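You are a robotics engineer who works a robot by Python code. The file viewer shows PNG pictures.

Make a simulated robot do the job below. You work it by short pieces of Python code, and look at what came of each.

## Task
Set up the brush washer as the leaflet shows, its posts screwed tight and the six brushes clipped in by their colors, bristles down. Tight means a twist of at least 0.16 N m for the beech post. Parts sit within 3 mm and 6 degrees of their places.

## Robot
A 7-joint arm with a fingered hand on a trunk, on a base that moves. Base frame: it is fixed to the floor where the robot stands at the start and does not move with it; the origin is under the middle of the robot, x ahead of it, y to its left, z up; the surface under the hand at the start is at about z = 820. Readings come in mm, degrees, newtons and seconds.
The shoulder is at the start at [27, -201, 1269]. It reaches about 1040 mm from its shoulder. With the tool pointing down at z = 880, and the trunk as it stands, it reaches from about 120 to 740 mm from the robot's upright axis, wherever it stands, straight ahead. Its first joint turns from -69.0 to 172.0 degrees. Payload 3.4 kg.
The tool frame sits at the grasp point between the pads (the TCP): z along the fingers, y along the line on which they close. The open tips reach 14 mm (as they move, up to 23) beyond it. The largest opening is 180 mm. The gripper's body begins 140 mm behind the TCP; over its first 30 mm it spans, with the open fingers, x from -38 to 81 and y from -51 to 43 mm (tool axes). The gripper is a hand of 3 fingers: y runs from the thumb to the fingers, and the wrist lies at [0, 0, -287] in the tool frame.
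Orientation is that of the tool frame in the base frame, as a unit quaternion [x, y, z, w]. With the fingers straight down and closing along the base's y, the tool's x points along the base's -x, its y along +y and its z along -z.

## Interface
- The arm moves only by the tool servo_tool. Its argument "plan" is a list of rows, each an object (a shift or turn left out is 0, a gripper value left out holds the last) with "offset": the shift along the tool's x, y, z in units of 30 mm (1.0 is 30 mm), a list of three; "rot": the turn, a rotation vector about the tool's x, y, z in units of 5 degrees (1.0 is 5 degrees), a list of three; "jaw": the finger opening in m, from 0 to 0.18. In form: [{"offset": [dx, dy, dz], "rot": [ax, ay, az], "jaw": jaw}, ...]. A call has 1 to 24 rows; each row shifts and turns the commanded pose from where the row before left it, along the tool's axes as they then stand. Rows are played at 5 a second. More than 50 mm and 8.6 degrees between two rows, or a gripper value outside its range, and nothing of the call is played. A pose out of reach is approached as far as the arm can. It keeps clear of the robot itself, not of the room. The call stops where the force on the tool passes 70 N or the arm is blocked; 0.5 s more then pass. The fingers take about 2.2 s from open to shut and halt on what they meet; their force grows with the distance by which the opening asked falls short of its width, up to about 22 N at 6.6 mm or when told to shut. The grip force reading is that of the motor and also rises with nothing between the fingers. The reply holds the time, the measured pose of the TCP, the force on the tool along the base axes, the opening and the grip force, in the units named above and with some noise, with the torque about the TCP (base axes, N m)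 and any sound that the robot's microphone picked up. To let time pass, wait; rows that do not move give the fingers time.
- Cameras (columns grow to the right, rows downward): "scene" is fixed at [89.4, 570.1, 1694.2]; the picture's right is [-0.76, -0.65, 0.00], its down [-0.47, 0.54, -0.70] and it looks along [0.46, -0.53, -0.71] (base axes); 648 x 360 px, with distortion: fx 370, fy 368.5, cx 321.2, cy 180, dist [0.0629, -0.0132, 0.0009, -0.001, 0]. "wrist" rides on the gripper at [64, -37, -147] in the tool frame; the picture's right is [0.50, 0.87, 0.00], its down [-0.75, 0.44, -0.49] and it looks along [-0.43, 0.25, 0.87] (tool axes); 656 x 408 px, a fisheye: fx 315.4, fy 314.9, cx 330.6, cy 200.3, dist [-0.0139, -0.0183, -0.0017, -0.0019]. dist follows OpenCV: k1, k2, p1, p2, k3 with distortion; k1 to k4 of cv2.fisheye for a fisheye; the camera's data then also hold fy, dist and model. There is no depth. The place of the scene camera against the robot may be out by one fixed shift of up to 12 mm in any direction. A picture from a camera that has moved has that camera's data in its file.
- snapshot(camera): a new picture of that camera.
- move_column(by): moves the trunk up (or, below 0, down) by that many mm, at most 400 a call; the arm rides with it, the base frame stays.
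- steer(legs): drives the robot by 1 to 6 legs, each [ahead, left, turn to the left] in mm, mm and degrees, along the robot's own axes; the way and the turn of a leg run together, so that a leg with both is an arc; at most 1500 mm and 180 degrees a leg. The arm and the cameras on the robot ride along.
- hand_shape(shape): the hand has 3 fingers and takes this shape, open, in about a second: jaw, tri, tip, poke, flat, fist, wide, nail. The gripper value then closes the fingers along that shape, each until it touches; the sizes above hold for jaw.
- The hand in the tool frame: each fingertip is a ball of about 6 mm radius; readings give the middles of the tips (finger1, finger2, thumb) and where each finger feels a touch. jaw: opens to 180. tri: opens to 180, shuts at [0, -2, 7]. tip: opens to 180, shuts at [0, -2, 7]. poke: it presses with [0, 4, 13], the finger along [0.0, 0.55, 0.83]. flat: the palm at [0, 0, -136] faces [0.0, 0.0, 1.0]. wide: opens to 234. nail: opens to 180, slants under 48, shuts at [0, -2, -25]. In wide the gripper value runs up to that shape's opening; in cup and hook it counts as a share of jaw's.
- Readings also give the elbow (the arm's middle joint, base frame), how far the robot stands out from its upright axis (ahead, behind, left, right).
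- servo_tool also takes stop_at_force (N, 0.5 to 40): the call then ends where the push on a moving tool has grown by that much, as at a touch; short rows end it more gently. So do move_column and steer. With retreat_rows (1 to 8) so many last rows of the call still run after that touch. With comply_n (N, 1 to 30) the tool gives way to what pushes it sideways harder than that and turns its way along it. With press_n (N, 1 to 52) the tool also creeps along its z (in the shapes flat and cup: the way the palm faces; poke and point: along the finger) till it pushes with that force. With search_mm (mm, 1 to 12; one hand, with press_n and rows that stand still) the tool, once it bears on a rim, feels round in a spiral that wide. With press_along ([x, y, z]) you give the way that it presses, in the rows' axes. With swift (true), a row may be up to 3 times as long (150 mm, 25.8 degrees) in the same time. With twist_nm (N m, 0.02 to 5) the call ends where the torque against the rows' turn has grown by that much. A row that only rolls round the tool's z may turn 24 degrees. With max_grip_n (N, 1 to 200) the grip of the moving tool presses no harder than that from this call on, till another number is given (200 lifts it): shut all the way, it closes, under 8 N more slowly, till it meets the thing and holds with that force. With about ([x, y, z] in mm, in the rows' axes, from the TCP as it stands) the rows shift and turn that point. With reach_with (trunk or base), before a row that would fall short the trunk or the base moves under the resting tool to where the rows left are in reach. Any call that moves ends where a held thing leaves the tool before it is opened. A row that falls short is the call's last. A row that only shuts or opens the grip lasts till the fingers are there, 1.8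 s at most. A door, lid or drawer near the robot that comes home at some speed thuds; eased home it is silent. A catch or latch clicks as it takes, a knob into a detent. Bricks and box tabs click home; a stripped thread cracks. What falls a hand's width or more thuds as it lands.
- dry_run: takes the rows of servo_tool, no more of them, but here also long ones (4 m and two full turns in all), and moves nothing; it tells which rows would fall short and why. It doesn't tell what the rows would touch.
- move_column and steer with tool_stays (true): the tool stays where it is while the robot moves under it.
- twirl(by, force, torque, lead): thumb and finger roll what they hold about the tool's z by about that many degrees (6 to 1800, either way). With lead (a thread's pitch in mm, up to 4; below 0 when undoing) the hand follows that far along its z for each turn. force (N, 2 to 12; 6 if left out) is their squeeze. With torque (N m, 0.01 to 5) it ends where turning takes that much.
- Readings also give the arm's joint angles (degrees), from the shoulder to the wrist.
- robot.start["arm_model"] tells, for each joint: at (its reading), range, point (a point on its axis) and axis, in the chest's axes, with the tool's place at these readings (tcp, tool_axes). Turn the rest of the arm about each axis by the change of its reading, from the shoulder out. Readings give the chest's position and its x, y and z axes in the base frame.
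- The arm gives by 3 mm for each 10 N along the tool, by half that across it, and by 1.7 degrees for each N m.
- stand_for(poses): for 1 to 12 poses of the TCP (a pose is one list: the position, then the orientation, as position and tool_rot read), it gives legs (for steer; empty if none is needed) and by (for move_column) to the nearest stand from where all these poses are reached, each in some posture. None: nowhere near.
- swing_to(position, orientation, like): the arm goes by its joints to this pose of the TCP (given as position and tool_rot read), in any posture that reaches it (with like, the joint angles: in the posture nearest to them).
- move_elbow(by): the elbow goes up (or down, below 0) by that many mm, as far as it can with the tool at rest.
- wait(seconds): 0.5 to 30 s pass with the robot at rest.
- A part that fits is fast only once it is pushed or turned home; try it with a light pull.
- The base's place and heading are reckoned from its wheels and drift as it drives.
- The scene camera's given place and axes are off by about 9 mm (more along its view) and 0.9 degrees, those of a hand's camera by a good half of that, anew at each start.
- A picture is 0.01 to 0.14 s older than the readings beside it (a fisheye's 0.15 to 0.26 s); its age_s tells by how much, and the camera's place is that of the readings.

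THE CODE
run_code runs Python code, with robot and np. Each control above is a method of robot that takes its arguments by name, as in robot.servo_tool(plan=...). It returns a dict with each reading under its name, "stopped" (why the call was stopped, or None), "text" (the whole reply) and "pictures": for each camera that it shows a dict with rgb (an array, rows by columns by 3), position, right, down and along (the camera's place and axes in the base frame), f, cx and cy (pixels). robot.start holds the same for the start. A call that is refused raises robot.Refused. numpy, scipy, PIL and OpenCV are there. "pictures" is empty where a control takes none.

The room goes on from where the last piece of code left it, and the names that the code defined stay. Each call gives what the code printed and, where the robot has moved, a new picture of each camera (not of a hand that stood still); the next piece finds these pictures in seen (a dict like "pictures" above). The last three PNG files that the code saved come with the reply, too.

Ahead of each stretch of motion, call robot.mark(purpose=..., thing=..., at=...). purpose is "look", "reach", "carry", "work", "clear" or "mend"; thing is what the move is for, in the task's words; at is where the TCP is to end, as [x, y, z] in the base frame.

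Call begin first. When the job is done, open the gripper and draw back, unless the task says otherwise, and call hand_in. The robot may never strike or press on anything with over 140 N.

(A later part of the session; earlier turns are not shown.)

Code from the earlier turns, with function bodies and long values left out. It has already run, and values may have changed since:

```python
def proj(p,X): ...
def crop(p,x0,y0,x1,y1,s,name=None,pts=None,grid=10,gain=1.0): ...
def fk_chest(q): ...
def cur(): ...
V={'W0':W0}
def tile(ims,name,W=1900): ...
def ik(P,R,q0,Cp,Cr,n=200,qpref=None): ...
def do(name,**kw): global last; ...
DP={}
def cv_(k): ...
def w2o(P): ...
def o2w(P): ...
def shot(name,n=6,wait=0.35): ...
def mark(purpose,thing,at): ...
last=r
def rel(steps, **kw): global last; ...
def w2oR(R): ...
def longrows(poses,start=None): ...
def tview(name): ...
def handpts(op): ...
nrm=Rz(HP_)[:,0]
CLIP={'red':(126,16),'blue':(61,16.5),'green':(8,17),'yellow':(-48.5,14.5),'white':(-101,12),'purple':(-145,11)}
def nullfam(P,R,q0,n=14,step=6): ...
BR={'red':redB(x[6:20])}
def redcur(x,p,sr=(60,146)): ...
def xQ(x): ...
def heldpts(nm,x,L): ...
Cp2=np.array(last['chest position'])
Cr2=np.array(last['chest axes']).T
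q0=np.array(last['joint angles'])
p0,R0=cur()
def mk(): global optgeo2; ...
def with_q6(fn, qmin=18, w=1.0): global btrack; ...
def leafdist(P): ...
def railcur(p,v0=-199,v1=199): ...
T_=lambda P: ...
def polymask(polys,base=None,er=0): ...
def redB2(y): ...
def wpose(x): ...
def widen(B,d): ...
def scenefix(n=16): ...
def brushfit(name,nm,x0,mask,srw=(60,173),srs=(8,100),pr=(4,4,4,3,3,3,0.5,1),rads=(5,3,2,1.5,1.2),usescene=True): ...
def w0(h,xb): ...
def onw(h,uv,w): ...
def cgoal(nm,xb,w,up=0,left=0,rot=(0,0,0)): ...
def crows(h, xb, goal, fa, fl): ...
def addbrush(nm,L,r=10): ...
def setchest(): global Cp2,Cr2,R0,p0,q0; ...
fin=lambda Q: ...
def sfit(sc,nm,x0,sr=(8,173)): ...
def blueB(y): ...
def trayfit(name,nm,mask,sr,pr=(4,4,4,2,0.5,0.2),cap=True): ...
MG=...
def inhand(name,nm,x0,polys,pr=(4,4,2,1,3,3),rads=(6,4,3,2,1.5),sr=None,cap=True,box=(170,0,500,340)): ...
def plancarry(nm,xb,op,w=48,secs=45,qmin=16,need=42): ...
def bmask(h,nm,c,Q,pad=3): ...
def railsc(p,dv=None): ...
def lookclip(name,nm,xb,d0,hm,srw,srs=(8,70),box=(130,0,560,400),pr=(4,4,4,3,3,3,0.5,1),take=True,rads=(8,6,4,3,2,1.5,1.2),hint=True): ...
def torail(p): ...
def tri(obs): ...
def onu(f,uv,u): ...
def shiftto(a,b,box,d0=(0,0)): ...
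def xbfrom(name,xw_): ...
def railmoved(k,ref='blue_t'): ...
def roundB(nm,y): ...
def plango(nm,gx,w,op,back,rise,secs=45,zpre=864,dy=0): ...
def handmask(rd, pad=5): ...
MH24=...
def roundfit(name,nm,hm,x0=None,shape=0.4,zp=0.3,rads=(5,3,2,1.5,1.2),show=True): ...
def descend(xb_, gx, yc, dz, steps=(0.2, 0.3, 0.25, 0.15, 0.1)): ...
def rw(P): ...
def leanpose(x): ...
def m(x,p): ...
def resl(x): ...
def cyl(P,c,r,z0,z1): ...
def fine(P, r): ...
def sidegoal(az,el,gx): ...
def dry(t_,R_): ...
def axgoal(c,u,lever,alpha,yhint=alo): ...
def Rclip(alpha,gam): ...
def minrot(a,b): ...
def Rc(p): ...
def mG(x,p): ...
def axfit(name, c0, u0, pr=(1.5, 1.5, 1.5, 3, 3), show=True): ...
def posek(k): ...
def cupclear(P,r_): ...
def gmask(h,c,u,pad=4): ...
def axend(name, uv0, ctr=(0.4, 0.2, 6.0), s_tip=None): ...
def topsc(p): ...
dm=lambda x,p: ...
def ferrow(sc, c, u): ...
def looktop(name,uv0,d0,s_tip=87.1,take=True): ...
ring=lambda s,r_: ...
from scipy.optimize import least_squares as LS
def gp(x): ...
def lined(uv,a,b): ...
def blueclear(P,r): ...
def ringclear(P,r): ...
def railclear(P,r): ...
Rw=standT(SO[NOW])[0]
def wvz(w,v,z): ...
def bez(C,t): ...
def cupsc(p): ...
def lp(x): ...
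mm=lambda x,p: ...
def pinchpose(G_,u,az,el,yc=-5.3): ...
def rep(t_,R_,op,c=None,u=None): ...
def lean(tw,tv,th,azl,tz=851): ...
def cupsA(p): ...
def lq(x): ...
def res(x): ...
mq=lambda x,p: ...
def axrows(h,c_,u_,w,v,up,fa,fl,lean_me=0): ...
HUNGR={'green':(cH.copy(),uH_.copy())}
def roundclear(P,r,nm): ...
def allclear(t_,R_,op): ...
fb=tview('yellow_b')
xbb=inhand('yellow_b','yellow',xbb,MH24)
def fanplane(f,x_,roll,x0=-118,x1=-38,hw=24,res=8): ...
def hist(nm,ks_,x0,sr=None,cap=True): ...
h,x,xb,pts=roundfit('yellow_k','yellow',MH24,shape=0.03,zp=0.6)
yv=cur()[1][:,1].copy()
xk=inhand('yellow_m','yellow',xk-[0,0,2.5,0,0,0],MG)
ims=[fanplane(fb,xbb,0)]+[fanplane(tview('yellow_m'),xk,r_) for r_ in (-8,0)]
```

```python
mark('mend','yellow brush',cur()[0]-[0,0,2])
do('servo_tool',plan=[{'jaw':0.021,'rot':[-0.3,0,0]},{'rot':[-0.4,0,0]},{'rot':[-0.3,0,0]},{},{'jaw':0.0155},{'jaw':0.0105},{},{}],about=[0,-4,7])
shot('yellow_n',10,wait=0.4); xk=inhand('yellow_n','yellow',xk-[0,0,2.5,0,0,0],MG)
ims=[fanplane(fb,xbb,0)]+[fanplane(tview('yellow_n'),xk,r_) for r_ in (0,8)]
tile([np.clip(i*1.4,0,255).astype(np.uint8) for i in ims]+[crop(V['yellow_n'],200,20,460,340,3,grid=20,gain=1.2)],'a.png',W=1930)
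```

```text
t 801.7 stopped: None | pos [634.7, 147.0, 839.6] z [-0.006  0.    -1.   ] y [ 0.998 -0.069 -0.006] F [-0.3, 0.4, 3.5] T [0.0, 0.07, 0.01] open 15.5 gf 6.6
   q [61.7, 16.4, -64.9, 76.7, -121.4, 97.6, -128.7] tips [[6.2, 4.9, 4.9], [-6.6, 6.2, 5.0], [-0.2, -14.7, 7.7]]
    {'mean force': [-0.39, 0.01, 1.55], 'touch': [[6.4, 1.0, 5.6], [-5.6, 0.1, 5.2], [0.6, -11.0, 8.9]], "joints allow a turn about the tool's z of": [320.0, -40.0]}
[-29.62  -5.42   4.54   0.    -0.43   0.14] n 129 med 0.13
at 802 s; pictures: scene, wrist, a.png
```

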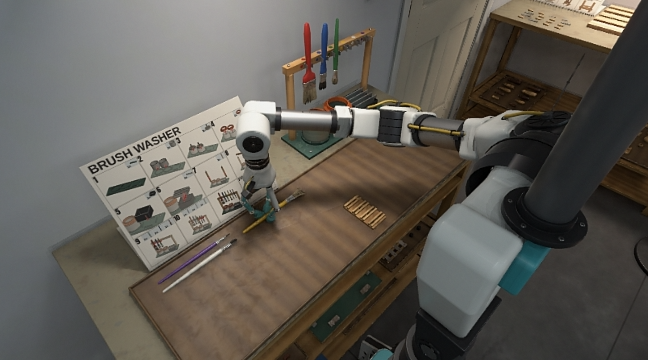

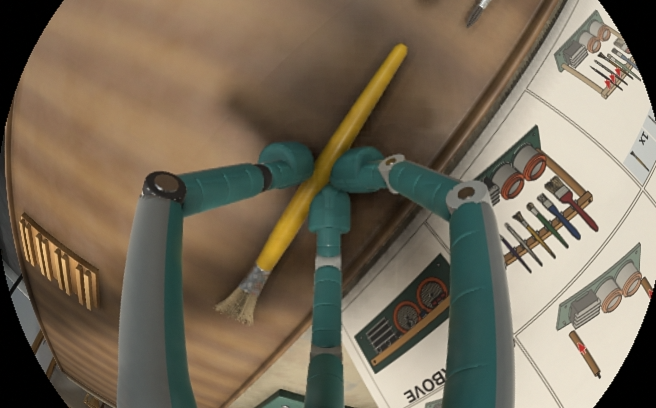

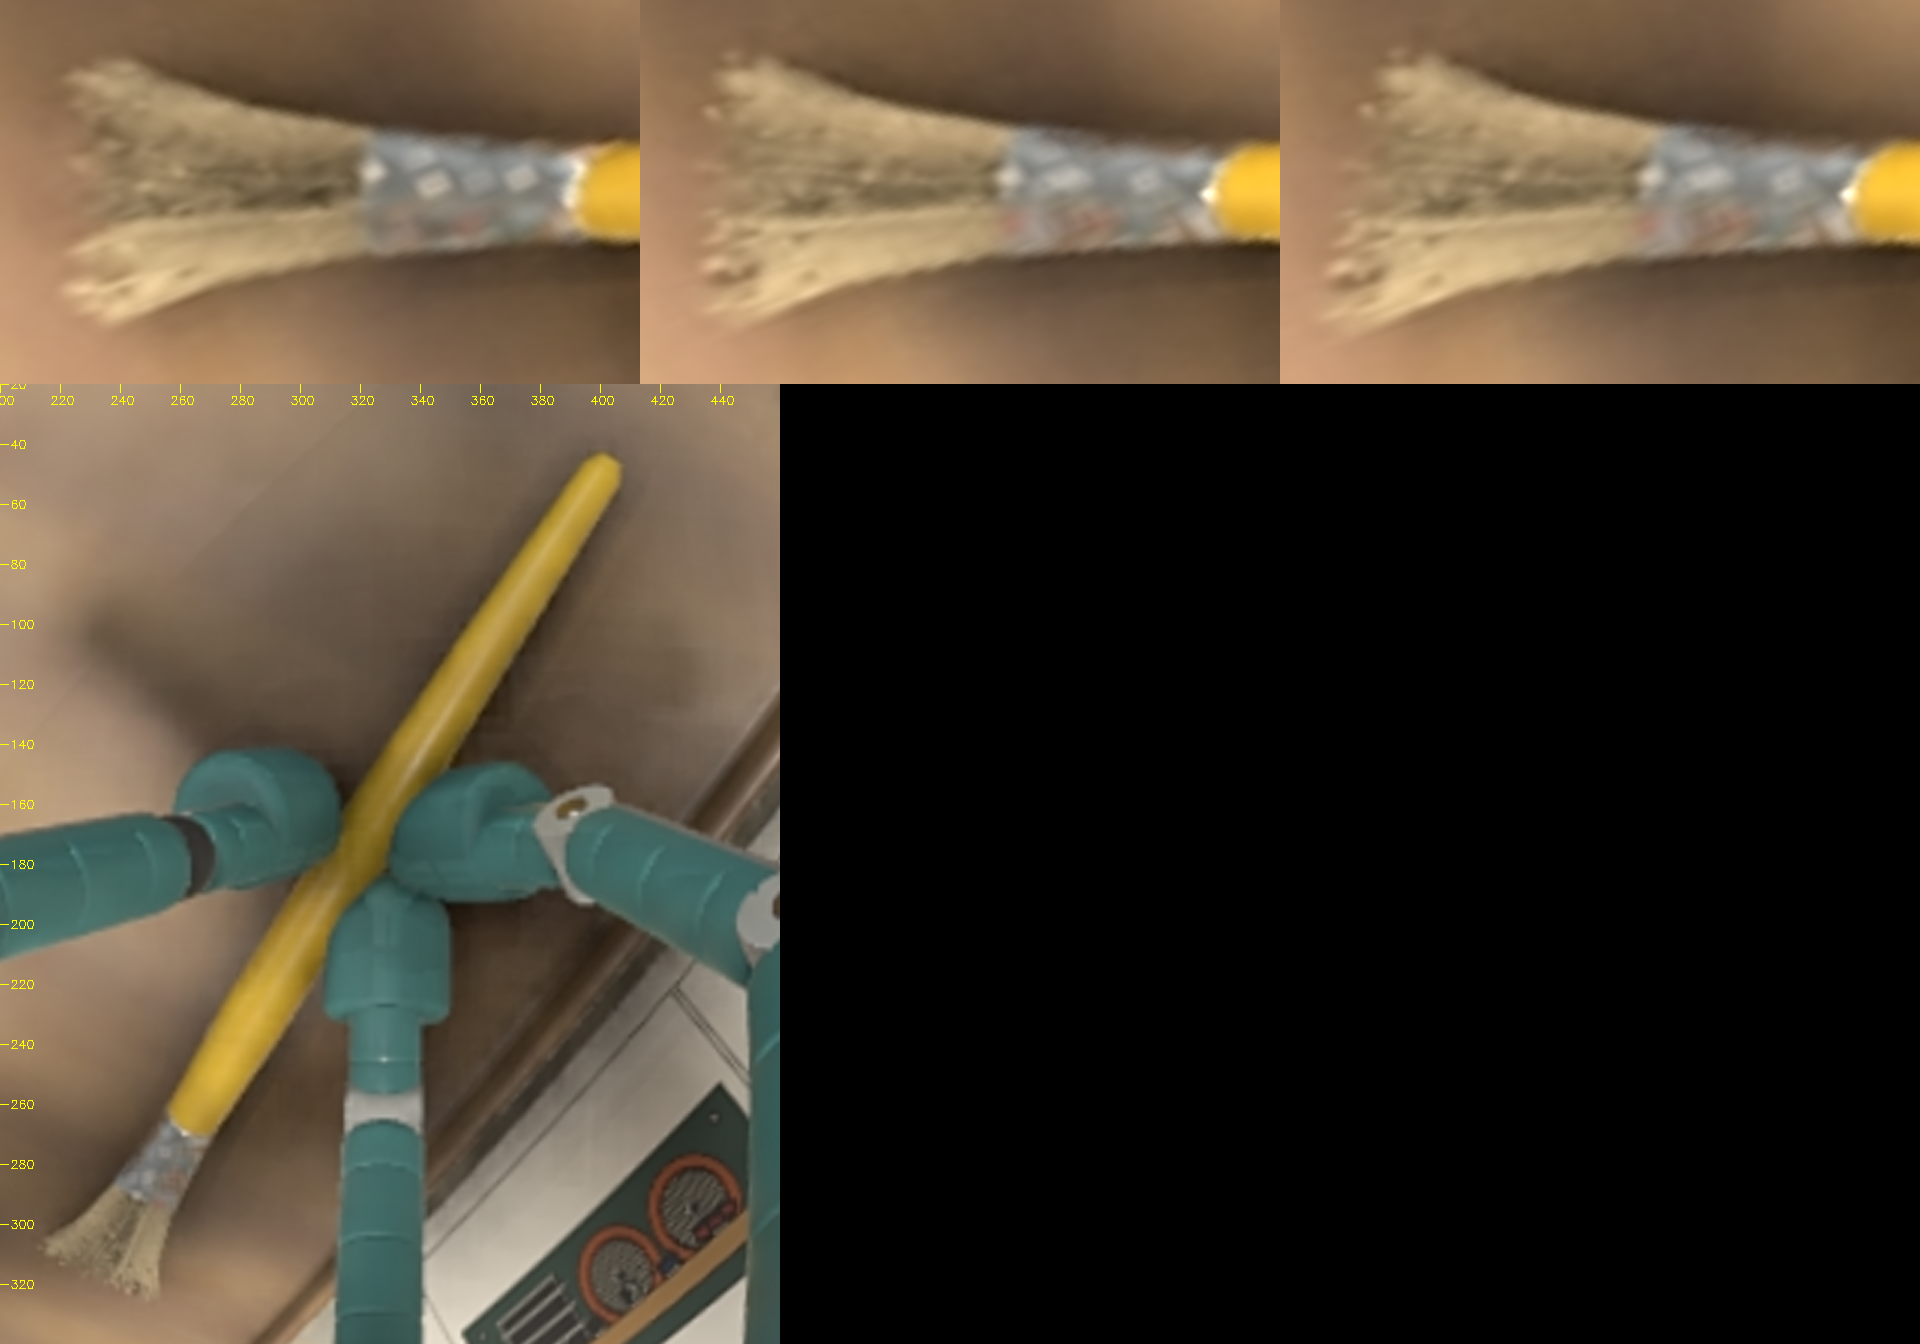

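```python
xbY=np.r_[-29.6,-5.2,5.5,-2,0,0.2]; BR['yellow']['tipw']=17; CLIP['yellow']=(-48.0,14.6)
ps=plancarry('yellow',xbY,14,w=50,secs=50,need=45)
H=np.vstack([handpts(14),heldpts('yellow',xbY,222)]); print([round(float(min(roundclear(o2w(p)+H[:,:3]@(Rw@R).T,H[:,3],'green').min(),blueclear(o2w(p)+H[:,:3]@(Rw@R).T,H[:,3]).min())),0) for p,R in ps]); print([round(float((p+H[-9:,:3]@R.T)[:,2].min())) for p,R in ps])
```

```text
gens 83 cost 838
len 688 turn 130; clear [  3.  20.  36.  51.  67.  77.  84.  92.  98. 105. 113. 123. 133. 118.
 104.  92.  85.  81.  73.  66.  58.  54.  45.  44.  38.  35.  24.  11.] arm 141.0 
  end [[5.0, 45.0, 16.0, 92.0, -100.0, 20.0, -125.0], [0.0, 71.0, 4.0, 98.0, -154.0, 7.0, -45.0]] maxstep 21.0 margin 10.0 min|q6| 7.0 err 0.058 elbow [ 121. -312. 1013.]
23 rows
[635. 146. 847.] [-0.01  0.   -1.  ] [0.07 1.   0.  ] [  62.   17.  -64.   77. -121.   98. -129.]
[637. 142. 866.] [-0.    0.03 -1.  ] [0.11 0.99 0.03] [  62.   18.  -63.   78. -119.   99. -127.]
[640. 133. 892.] [ 0.    0.09 -1.  ] [0.17 0.98 0.09] [  62.   21.  -59.   81. -117.   99. -125.]
[645. 118. 923.] [ 0.02  0.17 -0.99] [0.25 0.95 0.17] [  62.   24.  -55.   83. -113.   99. -122.]
[649. 102. 953.] [ 0.05  0.25 -0.97] [0.32 0.91 0.25] [  61.   28.  -51.   86. -110.   98. -119.]
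[652.  84. 983.] [ 0.09  0.33 -0.94] [0.37 0.86 0.34] [  60.   32.  -47.   89. -107.   96. -118.]
[ 655.   62. 1012.] [ 0.16  0.4  -0.9 ] [0.4  0.81 0.43] [  58.   36.  -42.   92. -104.   94. -117.]
[ 659.   38. 1038.] [ 0.23  0.46 -0.86] [0.42 0.75 0.51] [  56.   41.  -37.   95. -101.   90. -117.]
[ 662.   11. 1060.] [ 0.32  0.5  -0.81] [0.41 0.69 0.59] [  52.   45.  -33.   98.  -99.   86. -117.]
[ 665.  -19. 1078.] [ 0.42  0.51 -0.75] [0.39 0.64 0.66] [  48.   50.  -28.  101.  -97.   80. -118.]
[ 668.  -48. 1090.] [ 0.52  0.51 -0.68] [0.37 0.59 0.72] [  42.   55.  -22.  104.  -96.   73. -119.]
[ 672.  -78. 1099.] [ 0.62  0.48 -0.62] [0.34 0.54 0.77] [  35.   59.  -17.  107.  -96.   65. -119.]
[ 676. -108. 1104.] [ 0.71  0.44 -0.55] [0.32 0.5  0.81] [  27.   63.  -12.  109.  -97.   57. -118.]
[ 680. -138. 1108.] [ 0.79  0.38 -0.49] [0.3  0.46 0.84] [  18.   66.   -6.  111.  -99.   49. -116.]
[ 684. -169. 1112.] [ 0.85  0.31 -0.42] [0.28 0.41 0.87] [  10.   68.    0.  112. -103.   42. -111.]
[ 688. -200. 1114.] [ 0.9   0.23 -0.36] [0.26 0.36 0.89] [   3.   67.    7.  113. -109.   37. -106.]
[ 693. -232. 1117.] [ 0.94  0.15 -0.3 ] [0.24 0.3  0.92] [  -2.   64.   12.  113. -115.   34. -101.]
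[ 697. -266. 1120.] [ 0.97  0.08 -0.23] [0.21 0.24 0.95] [  -4.   60.   16.  111. -120.   32.  -98.]
[ 703. -301. 1123.] [ 0.99  0.02 -0.17] [0.16 0.17 0.97] [  -4.   57.   18.  109. -121.   29.  -97.]
[ 710. -336. 1125.] [ 0.99 -0.03 -0.1 ] [0.1  0.1  0.99] [  -4.   55.   18.  104. -119.   23.  -99.]
[ 720. -366. 1126.] [ 1.   -0.05 -0.04] [0.04 0.04 1.  ] [  -4.   57.   15.   98. -112.   15. -102.]
[ 733. -383. 1126.] [ 1.   -0.06 -0.01] [0.01 0.01 1.  ] [  -2.   62.    8.   94. -104.    6. -105.]
[ 741. -386. 1126.] [ 1.   -0.06 -0.  ] [0. 0. 1.] [   1.   65.    2.   92. -101.    2. -104.]
every row is in reach
fingertips at the last pose, as now be
[350.0, 342.0, 331.0, 320.0, 305.0, 284.0, 259.0, 236.0, 218.0, 205.0, 188.0, 171.0, 158.0, 137.0, 114.0, 91.0, 70.0, 59.0, 49.0, 41.0, 35.0, 33.0, 30.0]
[841, 857, 876, 896, 917, 936, 955, 971, 983, 992, 997, 1000, 1001, 1002, 1001, 1001, 1001, 1001, 1002, 1003, 1003, 1003, 1004]
at 802 s; pictures: scene, wrist
```

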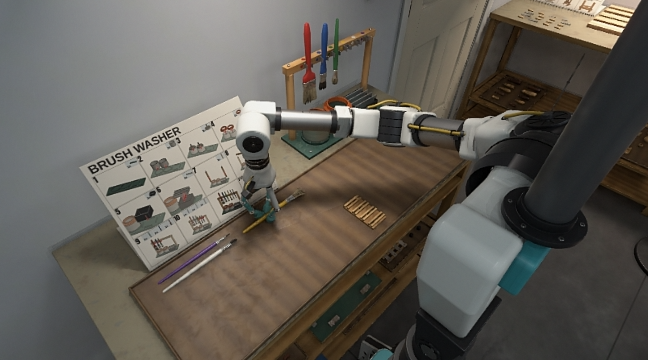

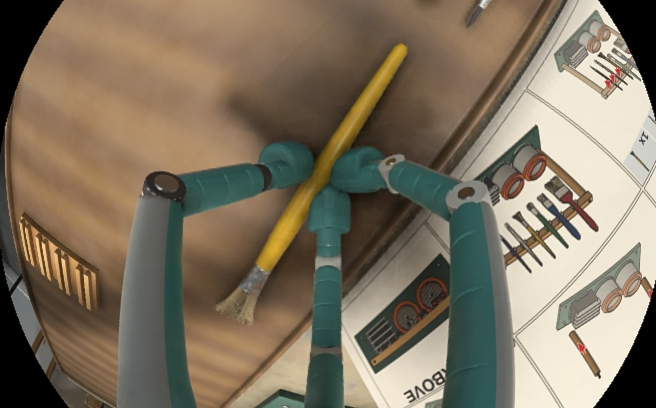

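```python
mark('carry','yellow brush',ps[-1][0]); do('servo_tool',plan=longrows(ps,(p0,R0))); print(last['elbow'])
def gm(h,pad=5):
    out=[]
    for n_,(c_,u_) in HUNGR.items():
        y=np.cross(u_,nrm); y/=np.linalg.norm(y); out+=bmask(h,n_,c_,np.stack([u_,y,np.cross(u_,y)],1),pad=pad)
    return out
shot('yellow_o',10,wait=0.5); xk=inhand('yellow_o','yellow',xbY,MG,rads=(12,8,6,4,3,2,1.5),pr=(4,4,2,1,5,5))
DP['yellow_o']=DP['green_i'].copy(); h,xw,xb=lookclip('yellow_o','yellow',xk,DP['green_i'].copy(),MG+gm(cv_('yellow_o')),(6,151),srs=(8,150),take=False)
```

```text
t 807.0 stopped: None | pos [737.2, -392.6, 1121.2] z [ 0.998 -0.065  0.001] y [-0.065 -0.998 -0.003] F [-0.6, 0.0, -0.3] T [0.02, 0.02, 0.0] open 14.2 gf 6.6
   q [-0.7, 61.9, 6.0, 92.6, -102.1, 4.6, -106.1] tips [[6.6, 3.9, 6.2], [-5.5, 4.3, 5.4], [0.6, -15.2, 7.6]]
    {'touch': [[8.1, 0.2, 7.1], [-6.2, 0.9, 5.9], [0.0, -10.7, 7.4]], "joints allow a turn about the tool's z of": [360.0, -140.0]}
[95.9, -371.5, 1092.1]
[-29.1   -6.41   7.14  -2.    -0.71   0.45] n 136 med 0.19
yellow_o pose corr [-0.37 -0.44 -2.47 -0.2   0.05 -0.61]
scene shift [ 0.52 -1.36]
clip point: up -5.6 left -5.8 w 50.8 | roll -0.8, top toward me -2.1, top to the right 0.6 | widths [-0.  -0.3] 
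 in hand [-28.7  -6.4   7.7  -2.   -2.2   0.7]
at 807 s; pictures: scene, wrist, a.png
```

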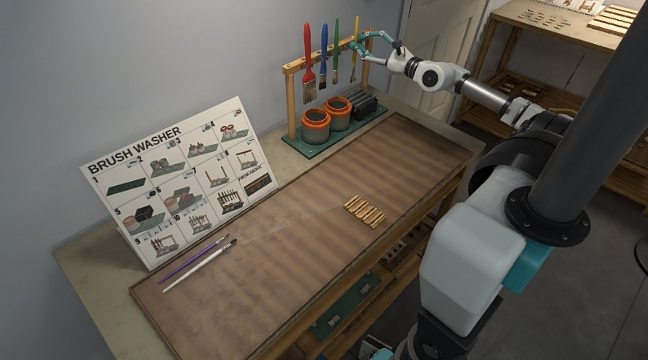

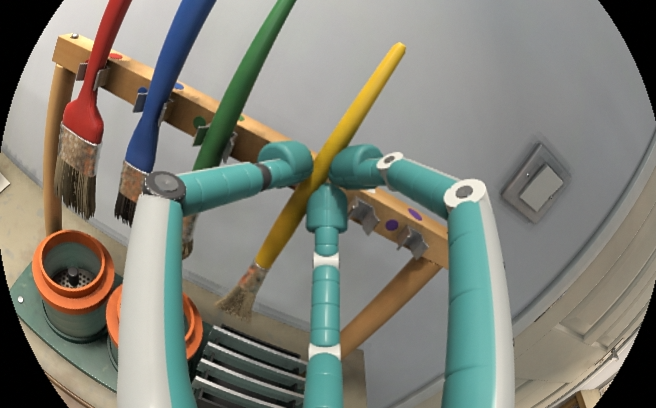

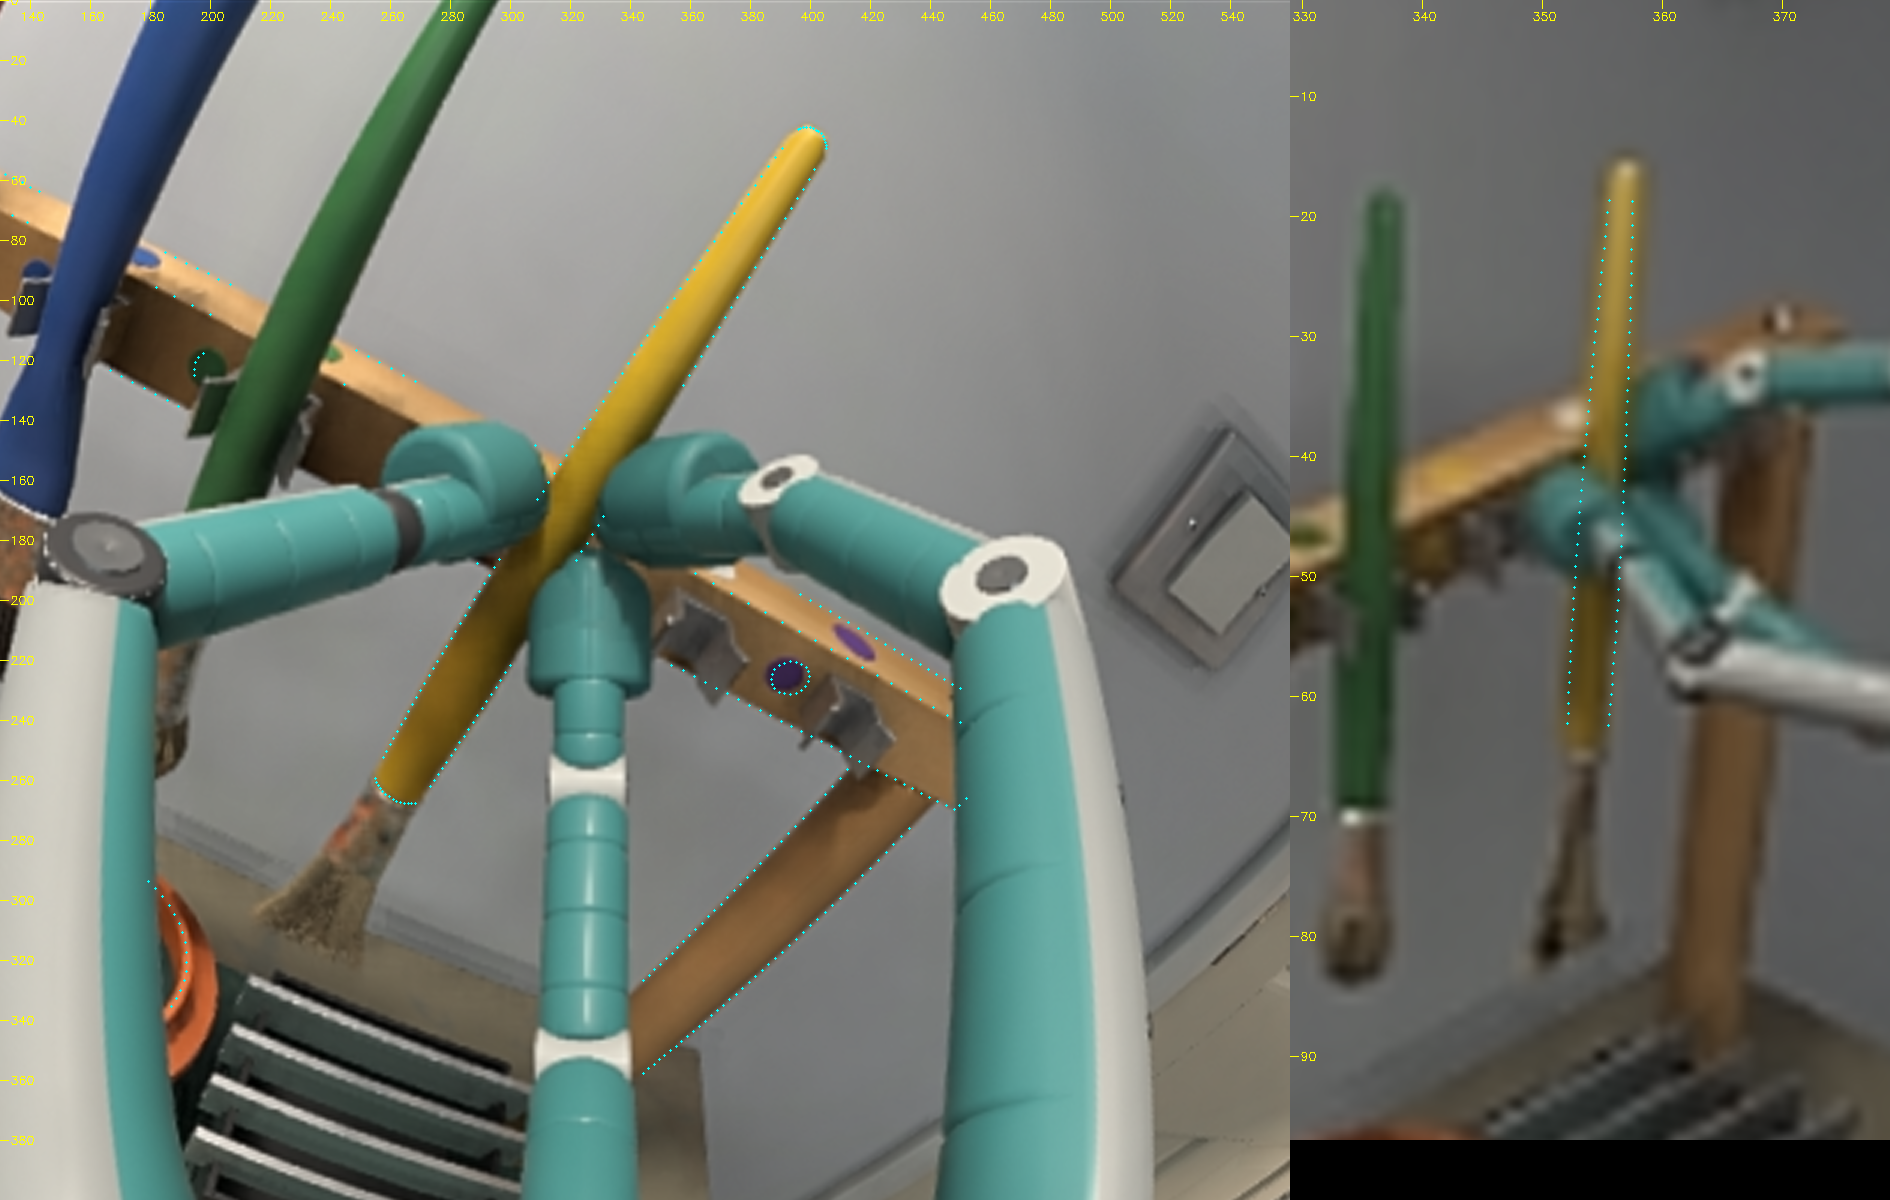

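```python
setchest(); fam=nullfam(p0,R0,q0,n=14,step=4)
for q in fam[::2]:
    p_,Rt,pts,axs=fk_chest(np.array(q)); print(np.round(q),(Cp2+Cr2@pts[3]).round(0))
ims=[fanplane(fb,xbb,0)]+[fanplane(tview('yellow_o'),xb,r_) for r_ in (-4,4)]
tile([np.clip(i*1.4,0,255).astype(np.uint8) for i in ims],'a.png',W=1930); print(V['yellow_o']['position'],cur()[0]+cur()[1]@[64,-37,-147])
```

```text
[  -0.   68.    3.   93. -122.    3.  -81.] [  93. -389. 1126.]
[   0.   63.   -0.   91.  -77.   -1. -130.] [  94. -375. 1096.]
[ 593.7 -346.5 1185.8] [ 592.82144805 -346.2952654  1185.11169916]
at 807 s; pictures: a.png
```

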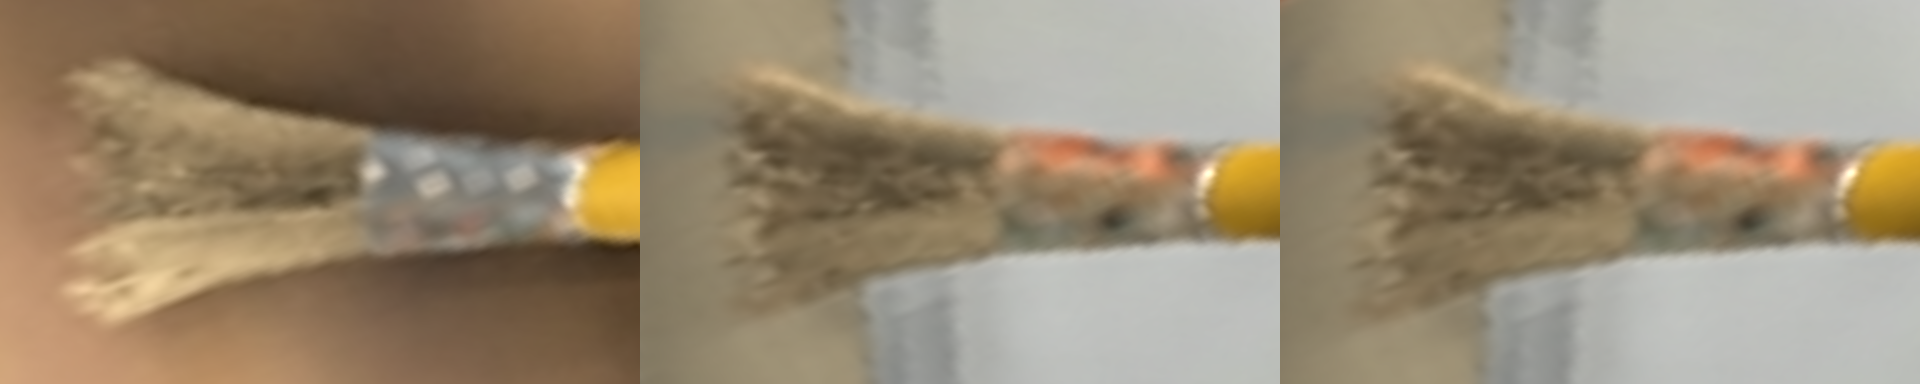

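```python
def postures(P,R,seeds):
    for q in seeds:
        q,e,el=ik(P,R,np.array(q,float),Cp2,Cr2); p_,Rt,pts,axs=fk_chest(q); J=np.vstack([np.cross(axs,p_-pts).T/300,axs.T])
        print('  ',np.round(q),'elbow',(Cp2+Cr2@pts[3]).round(0),'smin %.3f'%np.linalg.svd(J)[1][-1],'err %.4f'%e)
seeds=[[10,25,25,93,-160,30,-85],[5,40,17,93,-140,20,-90],[2,52,10,93,-125,10,-95],q0,[0,80,-10,93,-60,-10,-130],[3,92,-20,93,-60,-20,-130]]
for pit in (-2,-9):
    tg,Rg=cgoal('yellow',np.r_[xb[:3],-4,pit,0.7],22.5); print(pit); postures(w2o(tg),w2oR(Rg),seeds)
print('now'); postures(p0,R0,seeds)
```

```text
-2
   [  17.   74.  -21.   86. -114.   -7.  -83.] elbow [ 125. -402. 1166.] smin 0.095 err 0.0006
   [  17.   74.  -20.   86. -114.   -7.  -82.] elbow [ 125. -401. 1165.] smin 0.096 err 0.0002
   [  17.   74.  -21.   86. -114.   -7.  -83.] elbow [ 125. -402. 1165.] smin 0.095 err 0.0004
   [  19.   75.  -25.   86. -109.   -9.  -86.] elbow [ 127. -403. 1172.] smin 0.089 err 0.0007
   [   9.   49.    4.   85.  -75.   11. -146.] elbow [ 136. -329. 1030.] smin 0.130 err 0.0001
   [  10.   46.    8.   85.  -82.   15. -143.] elbow [ 142. -317. 1017.] smin 0.131 err 0.0001
-9
   [  12.   68.  -14.   84. -125.  -13.  -77.] elbow [ 124. -389. 1129.] smin 0.173 err 0.0006
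   [  13.   69.  -15.   84. -123.  -14.  -79.] elbow [ 125. -391. 1133.] smin 0.166 err 0.0005
   [  14.   70.  -18.   84. -119.  -15.  -81.] elbow [ 126. -393. 1139.] smin 0.159 err 0.0000
   [  16.   71.  -23.   83. -115.  -18.  -84.] elbow [ 128. -396. 1149.] smin 0.152 err 0.0001
   [  13.   32.   17.   83.  -73.   22. -168.] elbow [ 170. -248.  962.] smin 0.203 err 0.0003
   [  18.   72.  -25.   83. -113.  -19.  -85.] elbow [ 129. -397. 1154.] smin 0.151 err 0.0006
now
   [  -0.   67.    3.   92. -112.    2.  -92.] elbow [  93. -387. 1120.] smin 0.105 err 0.0008
   [  -0.   67.    3.   92. -114.    2.  -89.] elbow [  94. -387. 1122.] smin 0.115 err 0.0002
   [  -0.   67.    3.   92. -113.    2.  -91.] elbow [  94. -387. 1121.] smin 0.110 err 0.0003
   [  -0.   66.    1.   91.  -99.    0. -105.] elbow [  94. -384. 1115.] smin 0.044 err 0.0009
   [   0.   63.   -0.   91.  -75.   -1. -132.] elbow [  95. -375. 1094.] smin 0.074 err 0.0003
   [   3.   76.  -13.   91.  -85.  -11. -109.] elbow [  99. -405. 1171.] smin 0.068 err 0.0007
at 807 s; pictures: none, as the robot has not moved
```

```python
xg0=np.r_[0,8.4,24,0,0,0]; _,_,xg,_,mg_=brushfit('yellow_o','green',xg0,polymask(MG,er=1),srw=(30,160),srs=(8,150))
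h=cv_('yellow_o'); xbY=np.r_[xb[:3],-4,xb[4:]]
goal=cgoal('yellow',xbY,27,up=0.2,rot=(0,3,0)); print(allclear(*goal,14))
rows=crows(h,xbY,goal,(.05,.12,.2,.22,.18,.13,.07,.03),(.3,.4,.25,.05,0,0,0,0))
mark('carry','yellow brush',w2o(goal[0])); do('servo_tool',plan=rows+[{},{}]); shot('yellow_p',10,wait=0.4)
DP['yellow_p']=DP['yellow_o'].copy(); h,xw,xb=lookclip('yellow_p','yellow',xbY,DP['yellow_o'].copy(),MG+gm(cv_('yellow_p')),(6,151),srs=(8,150),take=False,box=(170,20,490,340))
```

```text
clip point: up -1.3 left 1.3 w 25.0 | roll -0.0, top toward me 0.1, top to the right -0.2 | widths [-0.   0.3] 
 in hand [-24.3 -69.3  34.8  -1.2   0.1  -0. ]
{'blue': np.float64(67.6), 'rail': np.float64(-6.6), 'green': np.float64(22.4)}
advance 23.8 left 5.8 up 5.8 turn [ 2.8  5.1 -0.8]
t 810.0 stopped: None | pos [761.0, -382.9, 1128.8] z [ 0.996 -0.018  0.091] y [-0.019 -1.     0.018] F [-1.2, -1.6, -1.7] T [-0.02, 0.06, 0.01] open 16.7 gf 6.7
   q [13.0, 73.2, -18.4, 87.7, -109.3, -11.8, -88.5] tips [[8.1, 3.5, 5.8], [-5.8, 5.1, 6.1], [0.1, -13.4, 5.5]]
    {'mean force': [-0.58, -0.81, -0.36], 'touch': [[7.9, 0.1, 9.8], [-7.1, 1.7, 6.4], [-1.1, -8.8, 6.6]], "joints allow a turn about the tool's z of": [260.0, -130.0]}
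yellow_p pose corr [ 0.32 -3.1  -3.08 -0.06 -0.05 -0.11]
scene shift [ 0.38 -1.22]
clip point: up 3.7 left 0.0 w 24.2 | roll 0.3, top toward me 0.4, top to the right -4.3 | widths [-0.2 -3.2] 
 in hand [-26.9  -3.8   9.   -3.9  -5.   -3.3]
at 810 s; pictures: scene, wrist, a.png
```

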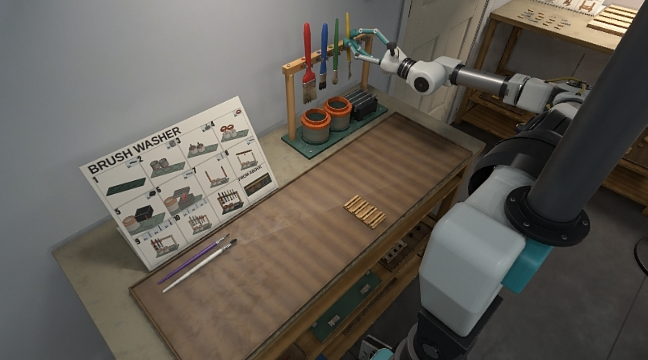

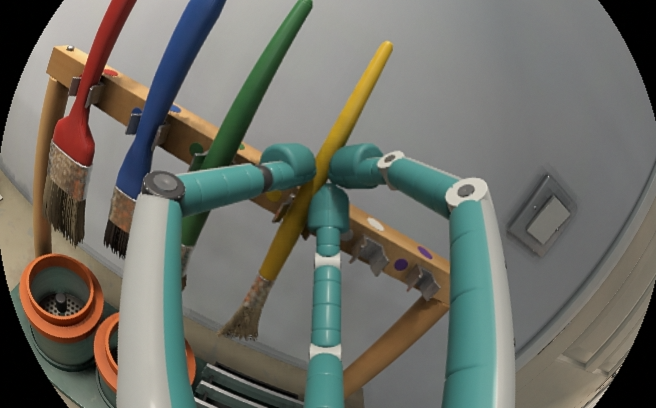

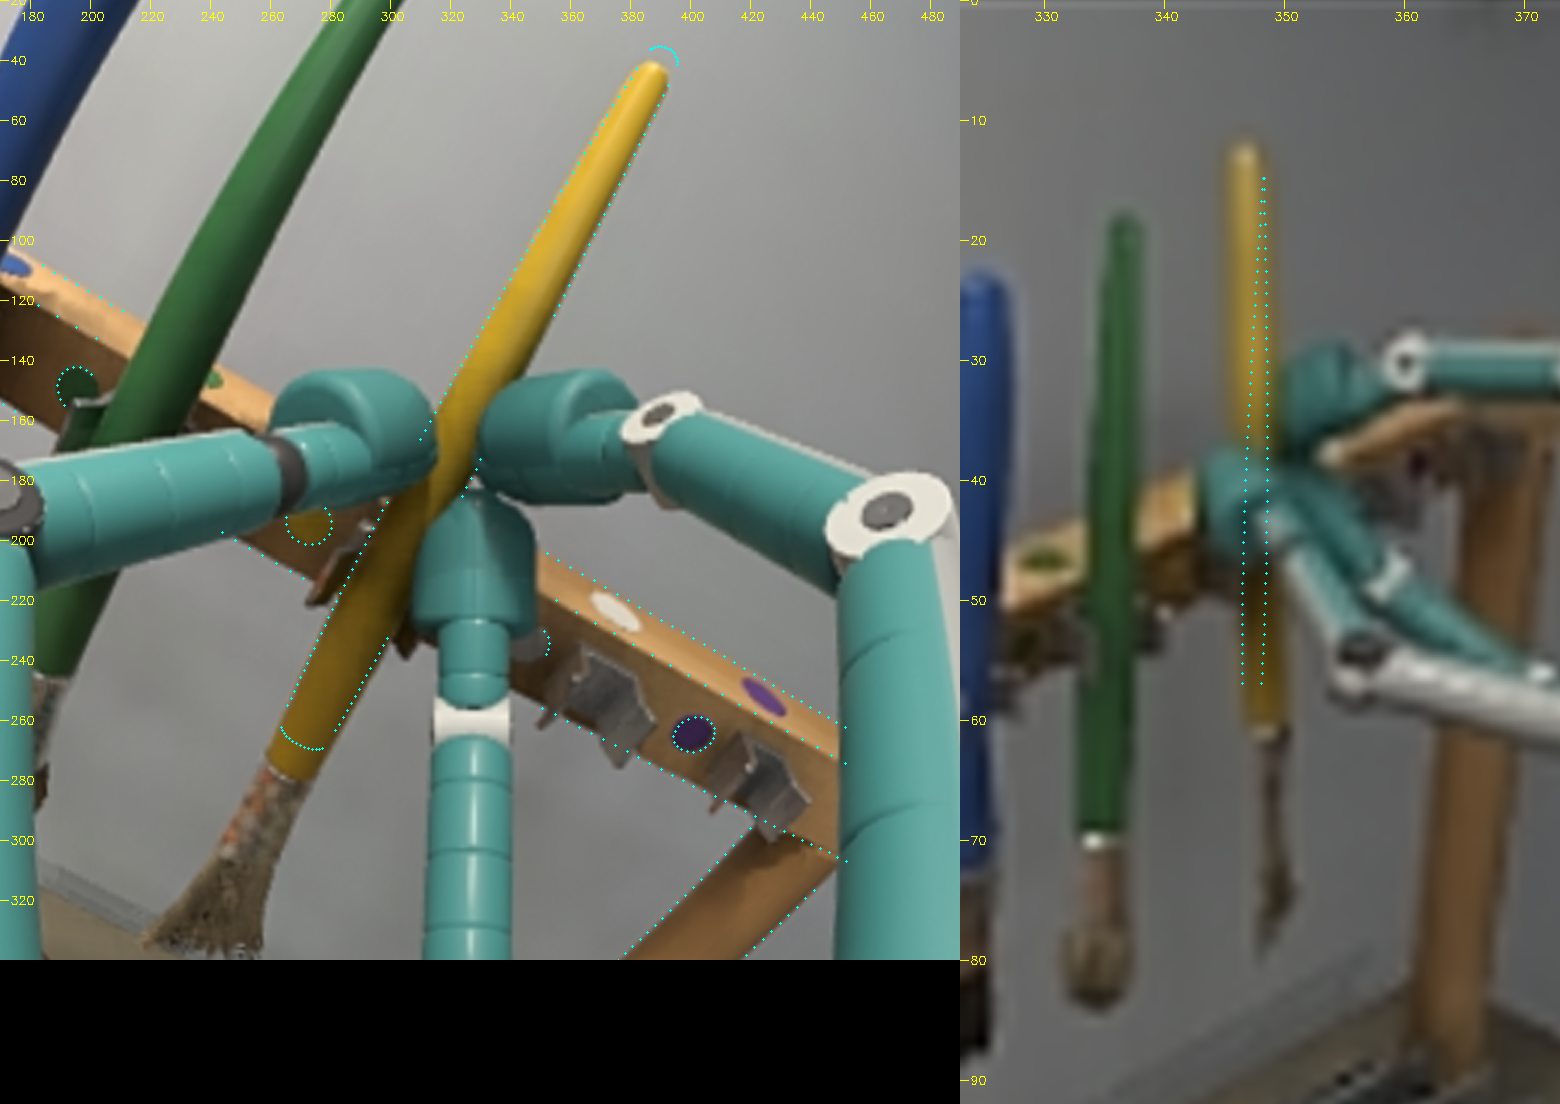

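```python
def seedfit(name,nm,xb0,uv_end,uv_fer):
    f=tview(name); a=BR[nm]['a']; sf=BR[nm]['f'][0][0]
    def res(x):
        u=xQ(np.r_[0,0,0,0,x[3:5]])[:,0]; c=np.array(x[:3]); pin=c+u*(0-c[0])/u[0]
        return np.r_[proj(f,c+u*(a-3))[0]-uv_end,proj(f,c+u*(a-sf))[0]-uv_fer,(pin[2]-6.5)*2,(pin[1]+5)*0.3]
    x=LS(res,np.r_[xb0[:3],xb0[4:6]]).x; return np.r_[x[:3],xb0[3],x[3:]]
xk=seedfit('yellow_p','yellow',xbY,(387,45.5),(267,273)); print(xk.round(1))
h,xw,xb=lookclip('yellow_p','yellow',xk,DP['yellow_p'].copy(),MG+gm(cv_('yellow_p')),(6,151),srs=(8,150),take=False,box=(170,20,490,350),pr=(4,4,4,3,3,3,0.3,0.3),rads=(3,2,1.5,1.2))
ims=[fanplane(tview('yellow_p'),xb,r_) for r_ in (15,25,35)]
tile([np.clip(i*1.4,0,255).astype(np.uint8) for i in ims],'b.png',W=1930)
```

```text
[-29.8  -4.5   2.9  -4.   -6.8  -3. ]
yellow_p pose corr [ 0.37 -3.14 -3.08 -0.07 -0.04 -0.1 ]
clip point: up -1.2 left -0.2 w 30.1 | roll 0.3, top toward me 1.3, top to the right -4.6 | widths [-0.1  0.3] 
 in hand [-31.2  -4.1   2.6  -3.9  -4.1  -3.7]
at 810 s; pictures: a.png, b.png
```

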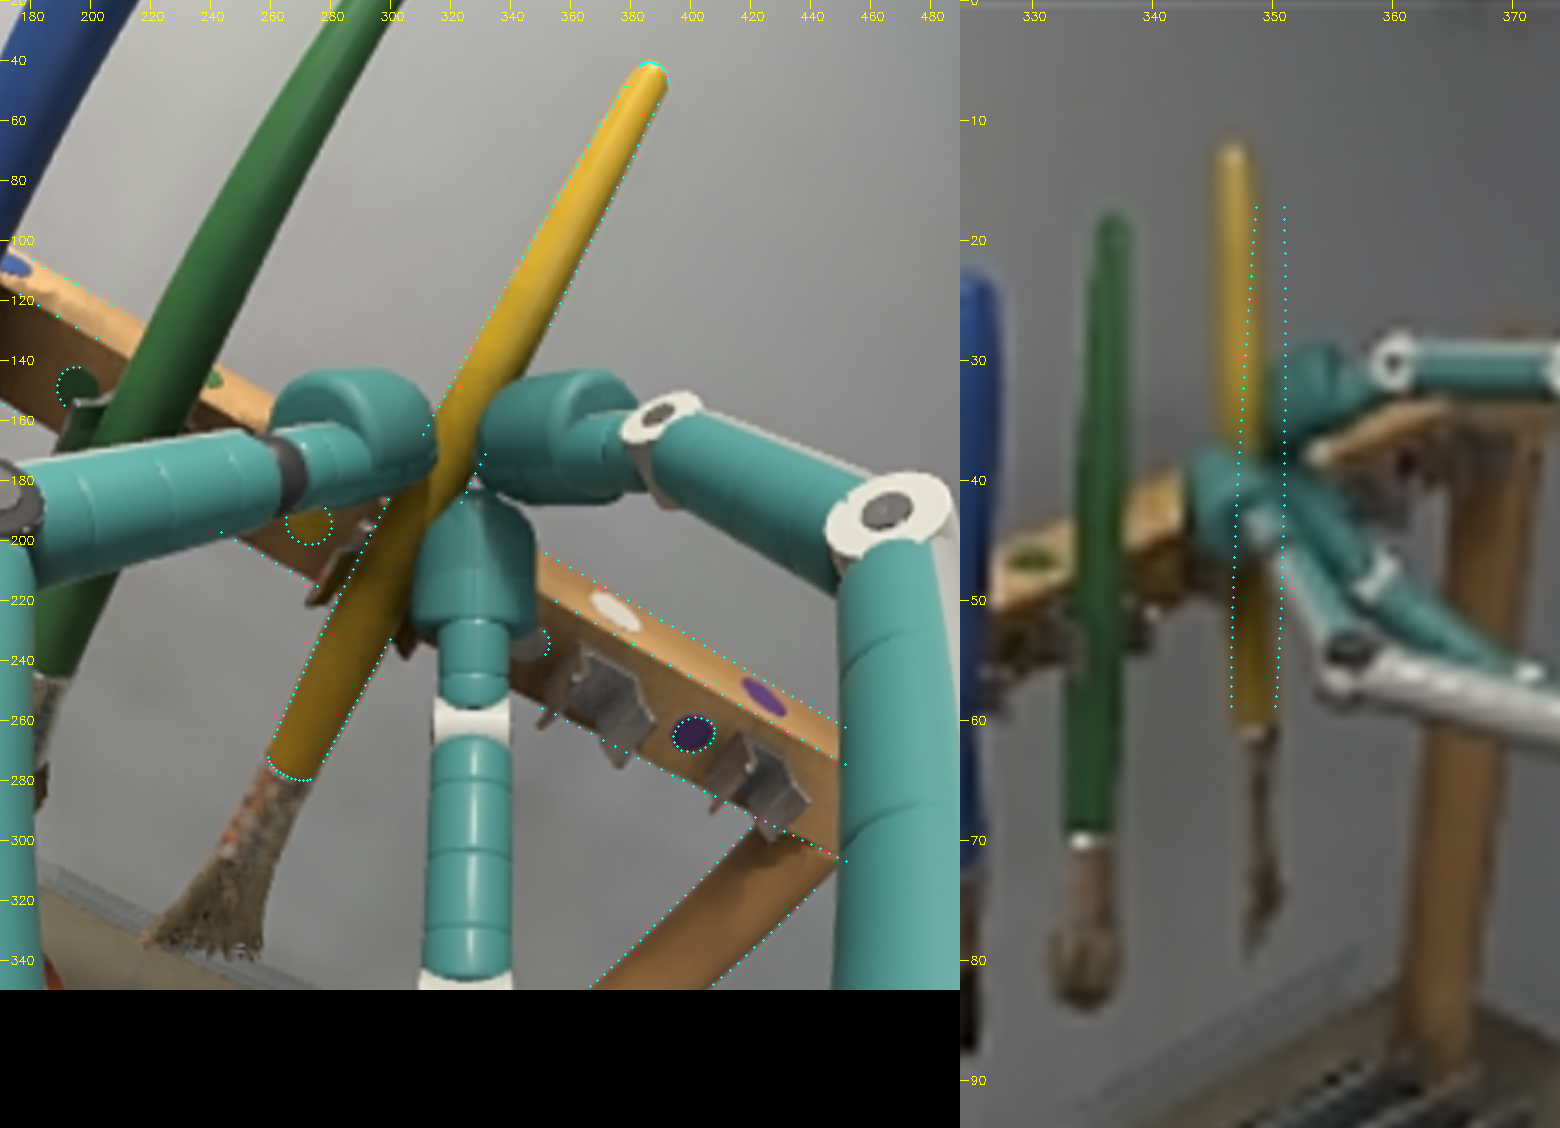

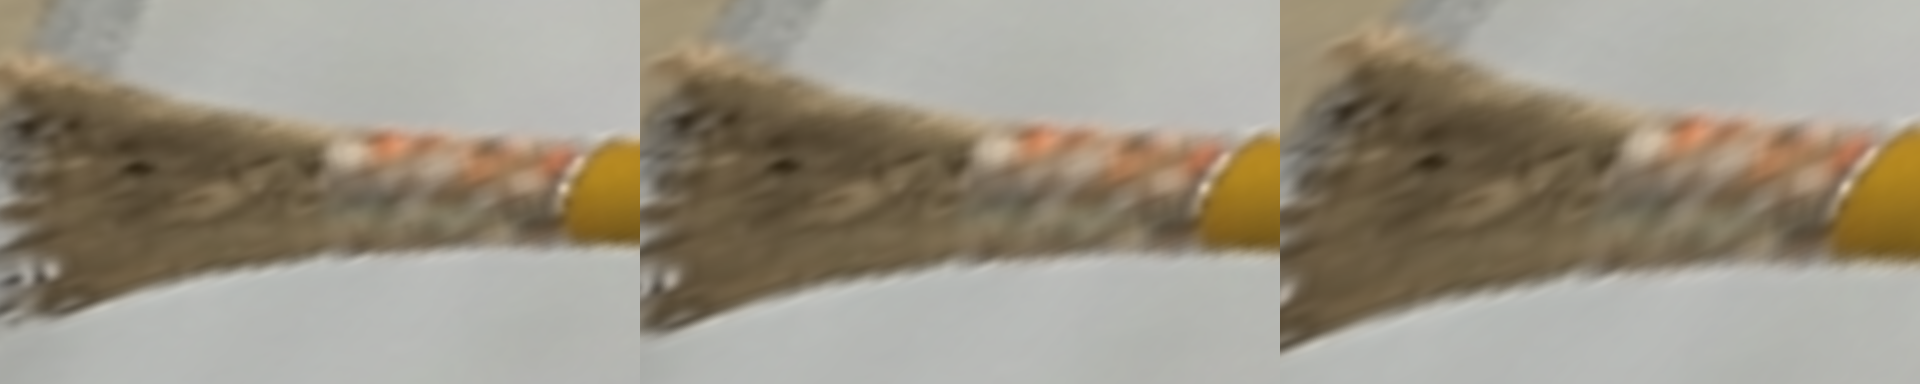

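```python
def seed2(name,nm,xb0,wend,wfer,send,sfer):
    h=cv_(name); sc=V[name]['sc']; a=BR[nm]['a']; sf=BR[nm]['f'][0][0]
    def res(x):
        c,Q=wpose(np.r_[x[:3],0,x[3:5]]); u=Q[:,0]; P=np.array([c+u*(a-3),c+u*(a-sf)])
        return np.r_[(proj(h,P)-[wend,wfer]).ravel(),(proj(sc,P)-[send,sfer]).ravel()*2]
    x0=w0(h,xb0); s_=LS(res,np.r_[x0[:3],x0[4:6]]); print(s_.fun.round(1)); return np.r_[s_.x[:3],0,s_.x[3:]]
xw=seed2('yellow_p','yellow',xb,(387,45.5),(267,273),(346.8,13.0),(348.6,60.3)); print(xw.round(1)); xk=xbfrom('yellow_p',xw)
h,xw,xb=lookclip('yellow_p','yellow',xk,DP['yellow_p'].copy(),MG+gm(cv_('yellow_p')),(6,151),srs=(8,150),take=False,box=(170,20,490,350),pr=(3,3,3,3,3,3,0.3,0.3),rads=(2,1.5,1.2))
ims=[fanplane(tview('yellow_p'),np.r_[xb[:3],0,xb[4:]],r_,x0=-124,x1=-44) for r_ in (15,25,35)]
tile([np.clip(i*1.4,0,255).astype(np.uint8) for i in ims]+[crop(V['yellow_p'],255,150,345,250,9,gain=1.8)],'b.png',W=1930)
```

```text
[-0.1  0.3 -0.3 -0.4  0.2  0.4  0.9 -1.1]
[  2.  -47.5  29.2   0.   -5.5  -3.8]
yellow_p pose corr [ 0.32 -3.12 -3.1  -0.07 -0.06 -0.11]
clip point: up 1.8 left -0.0 w 29.5 | roll -0.0, top toward me -5.8, top to the right -4.0 | widths [-0.   0.1] 
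 in hand [-28.3  -4.2   3.5  -4.2 -11.2  -2.8]
at 810 s; pictures: a.png, b.png
```

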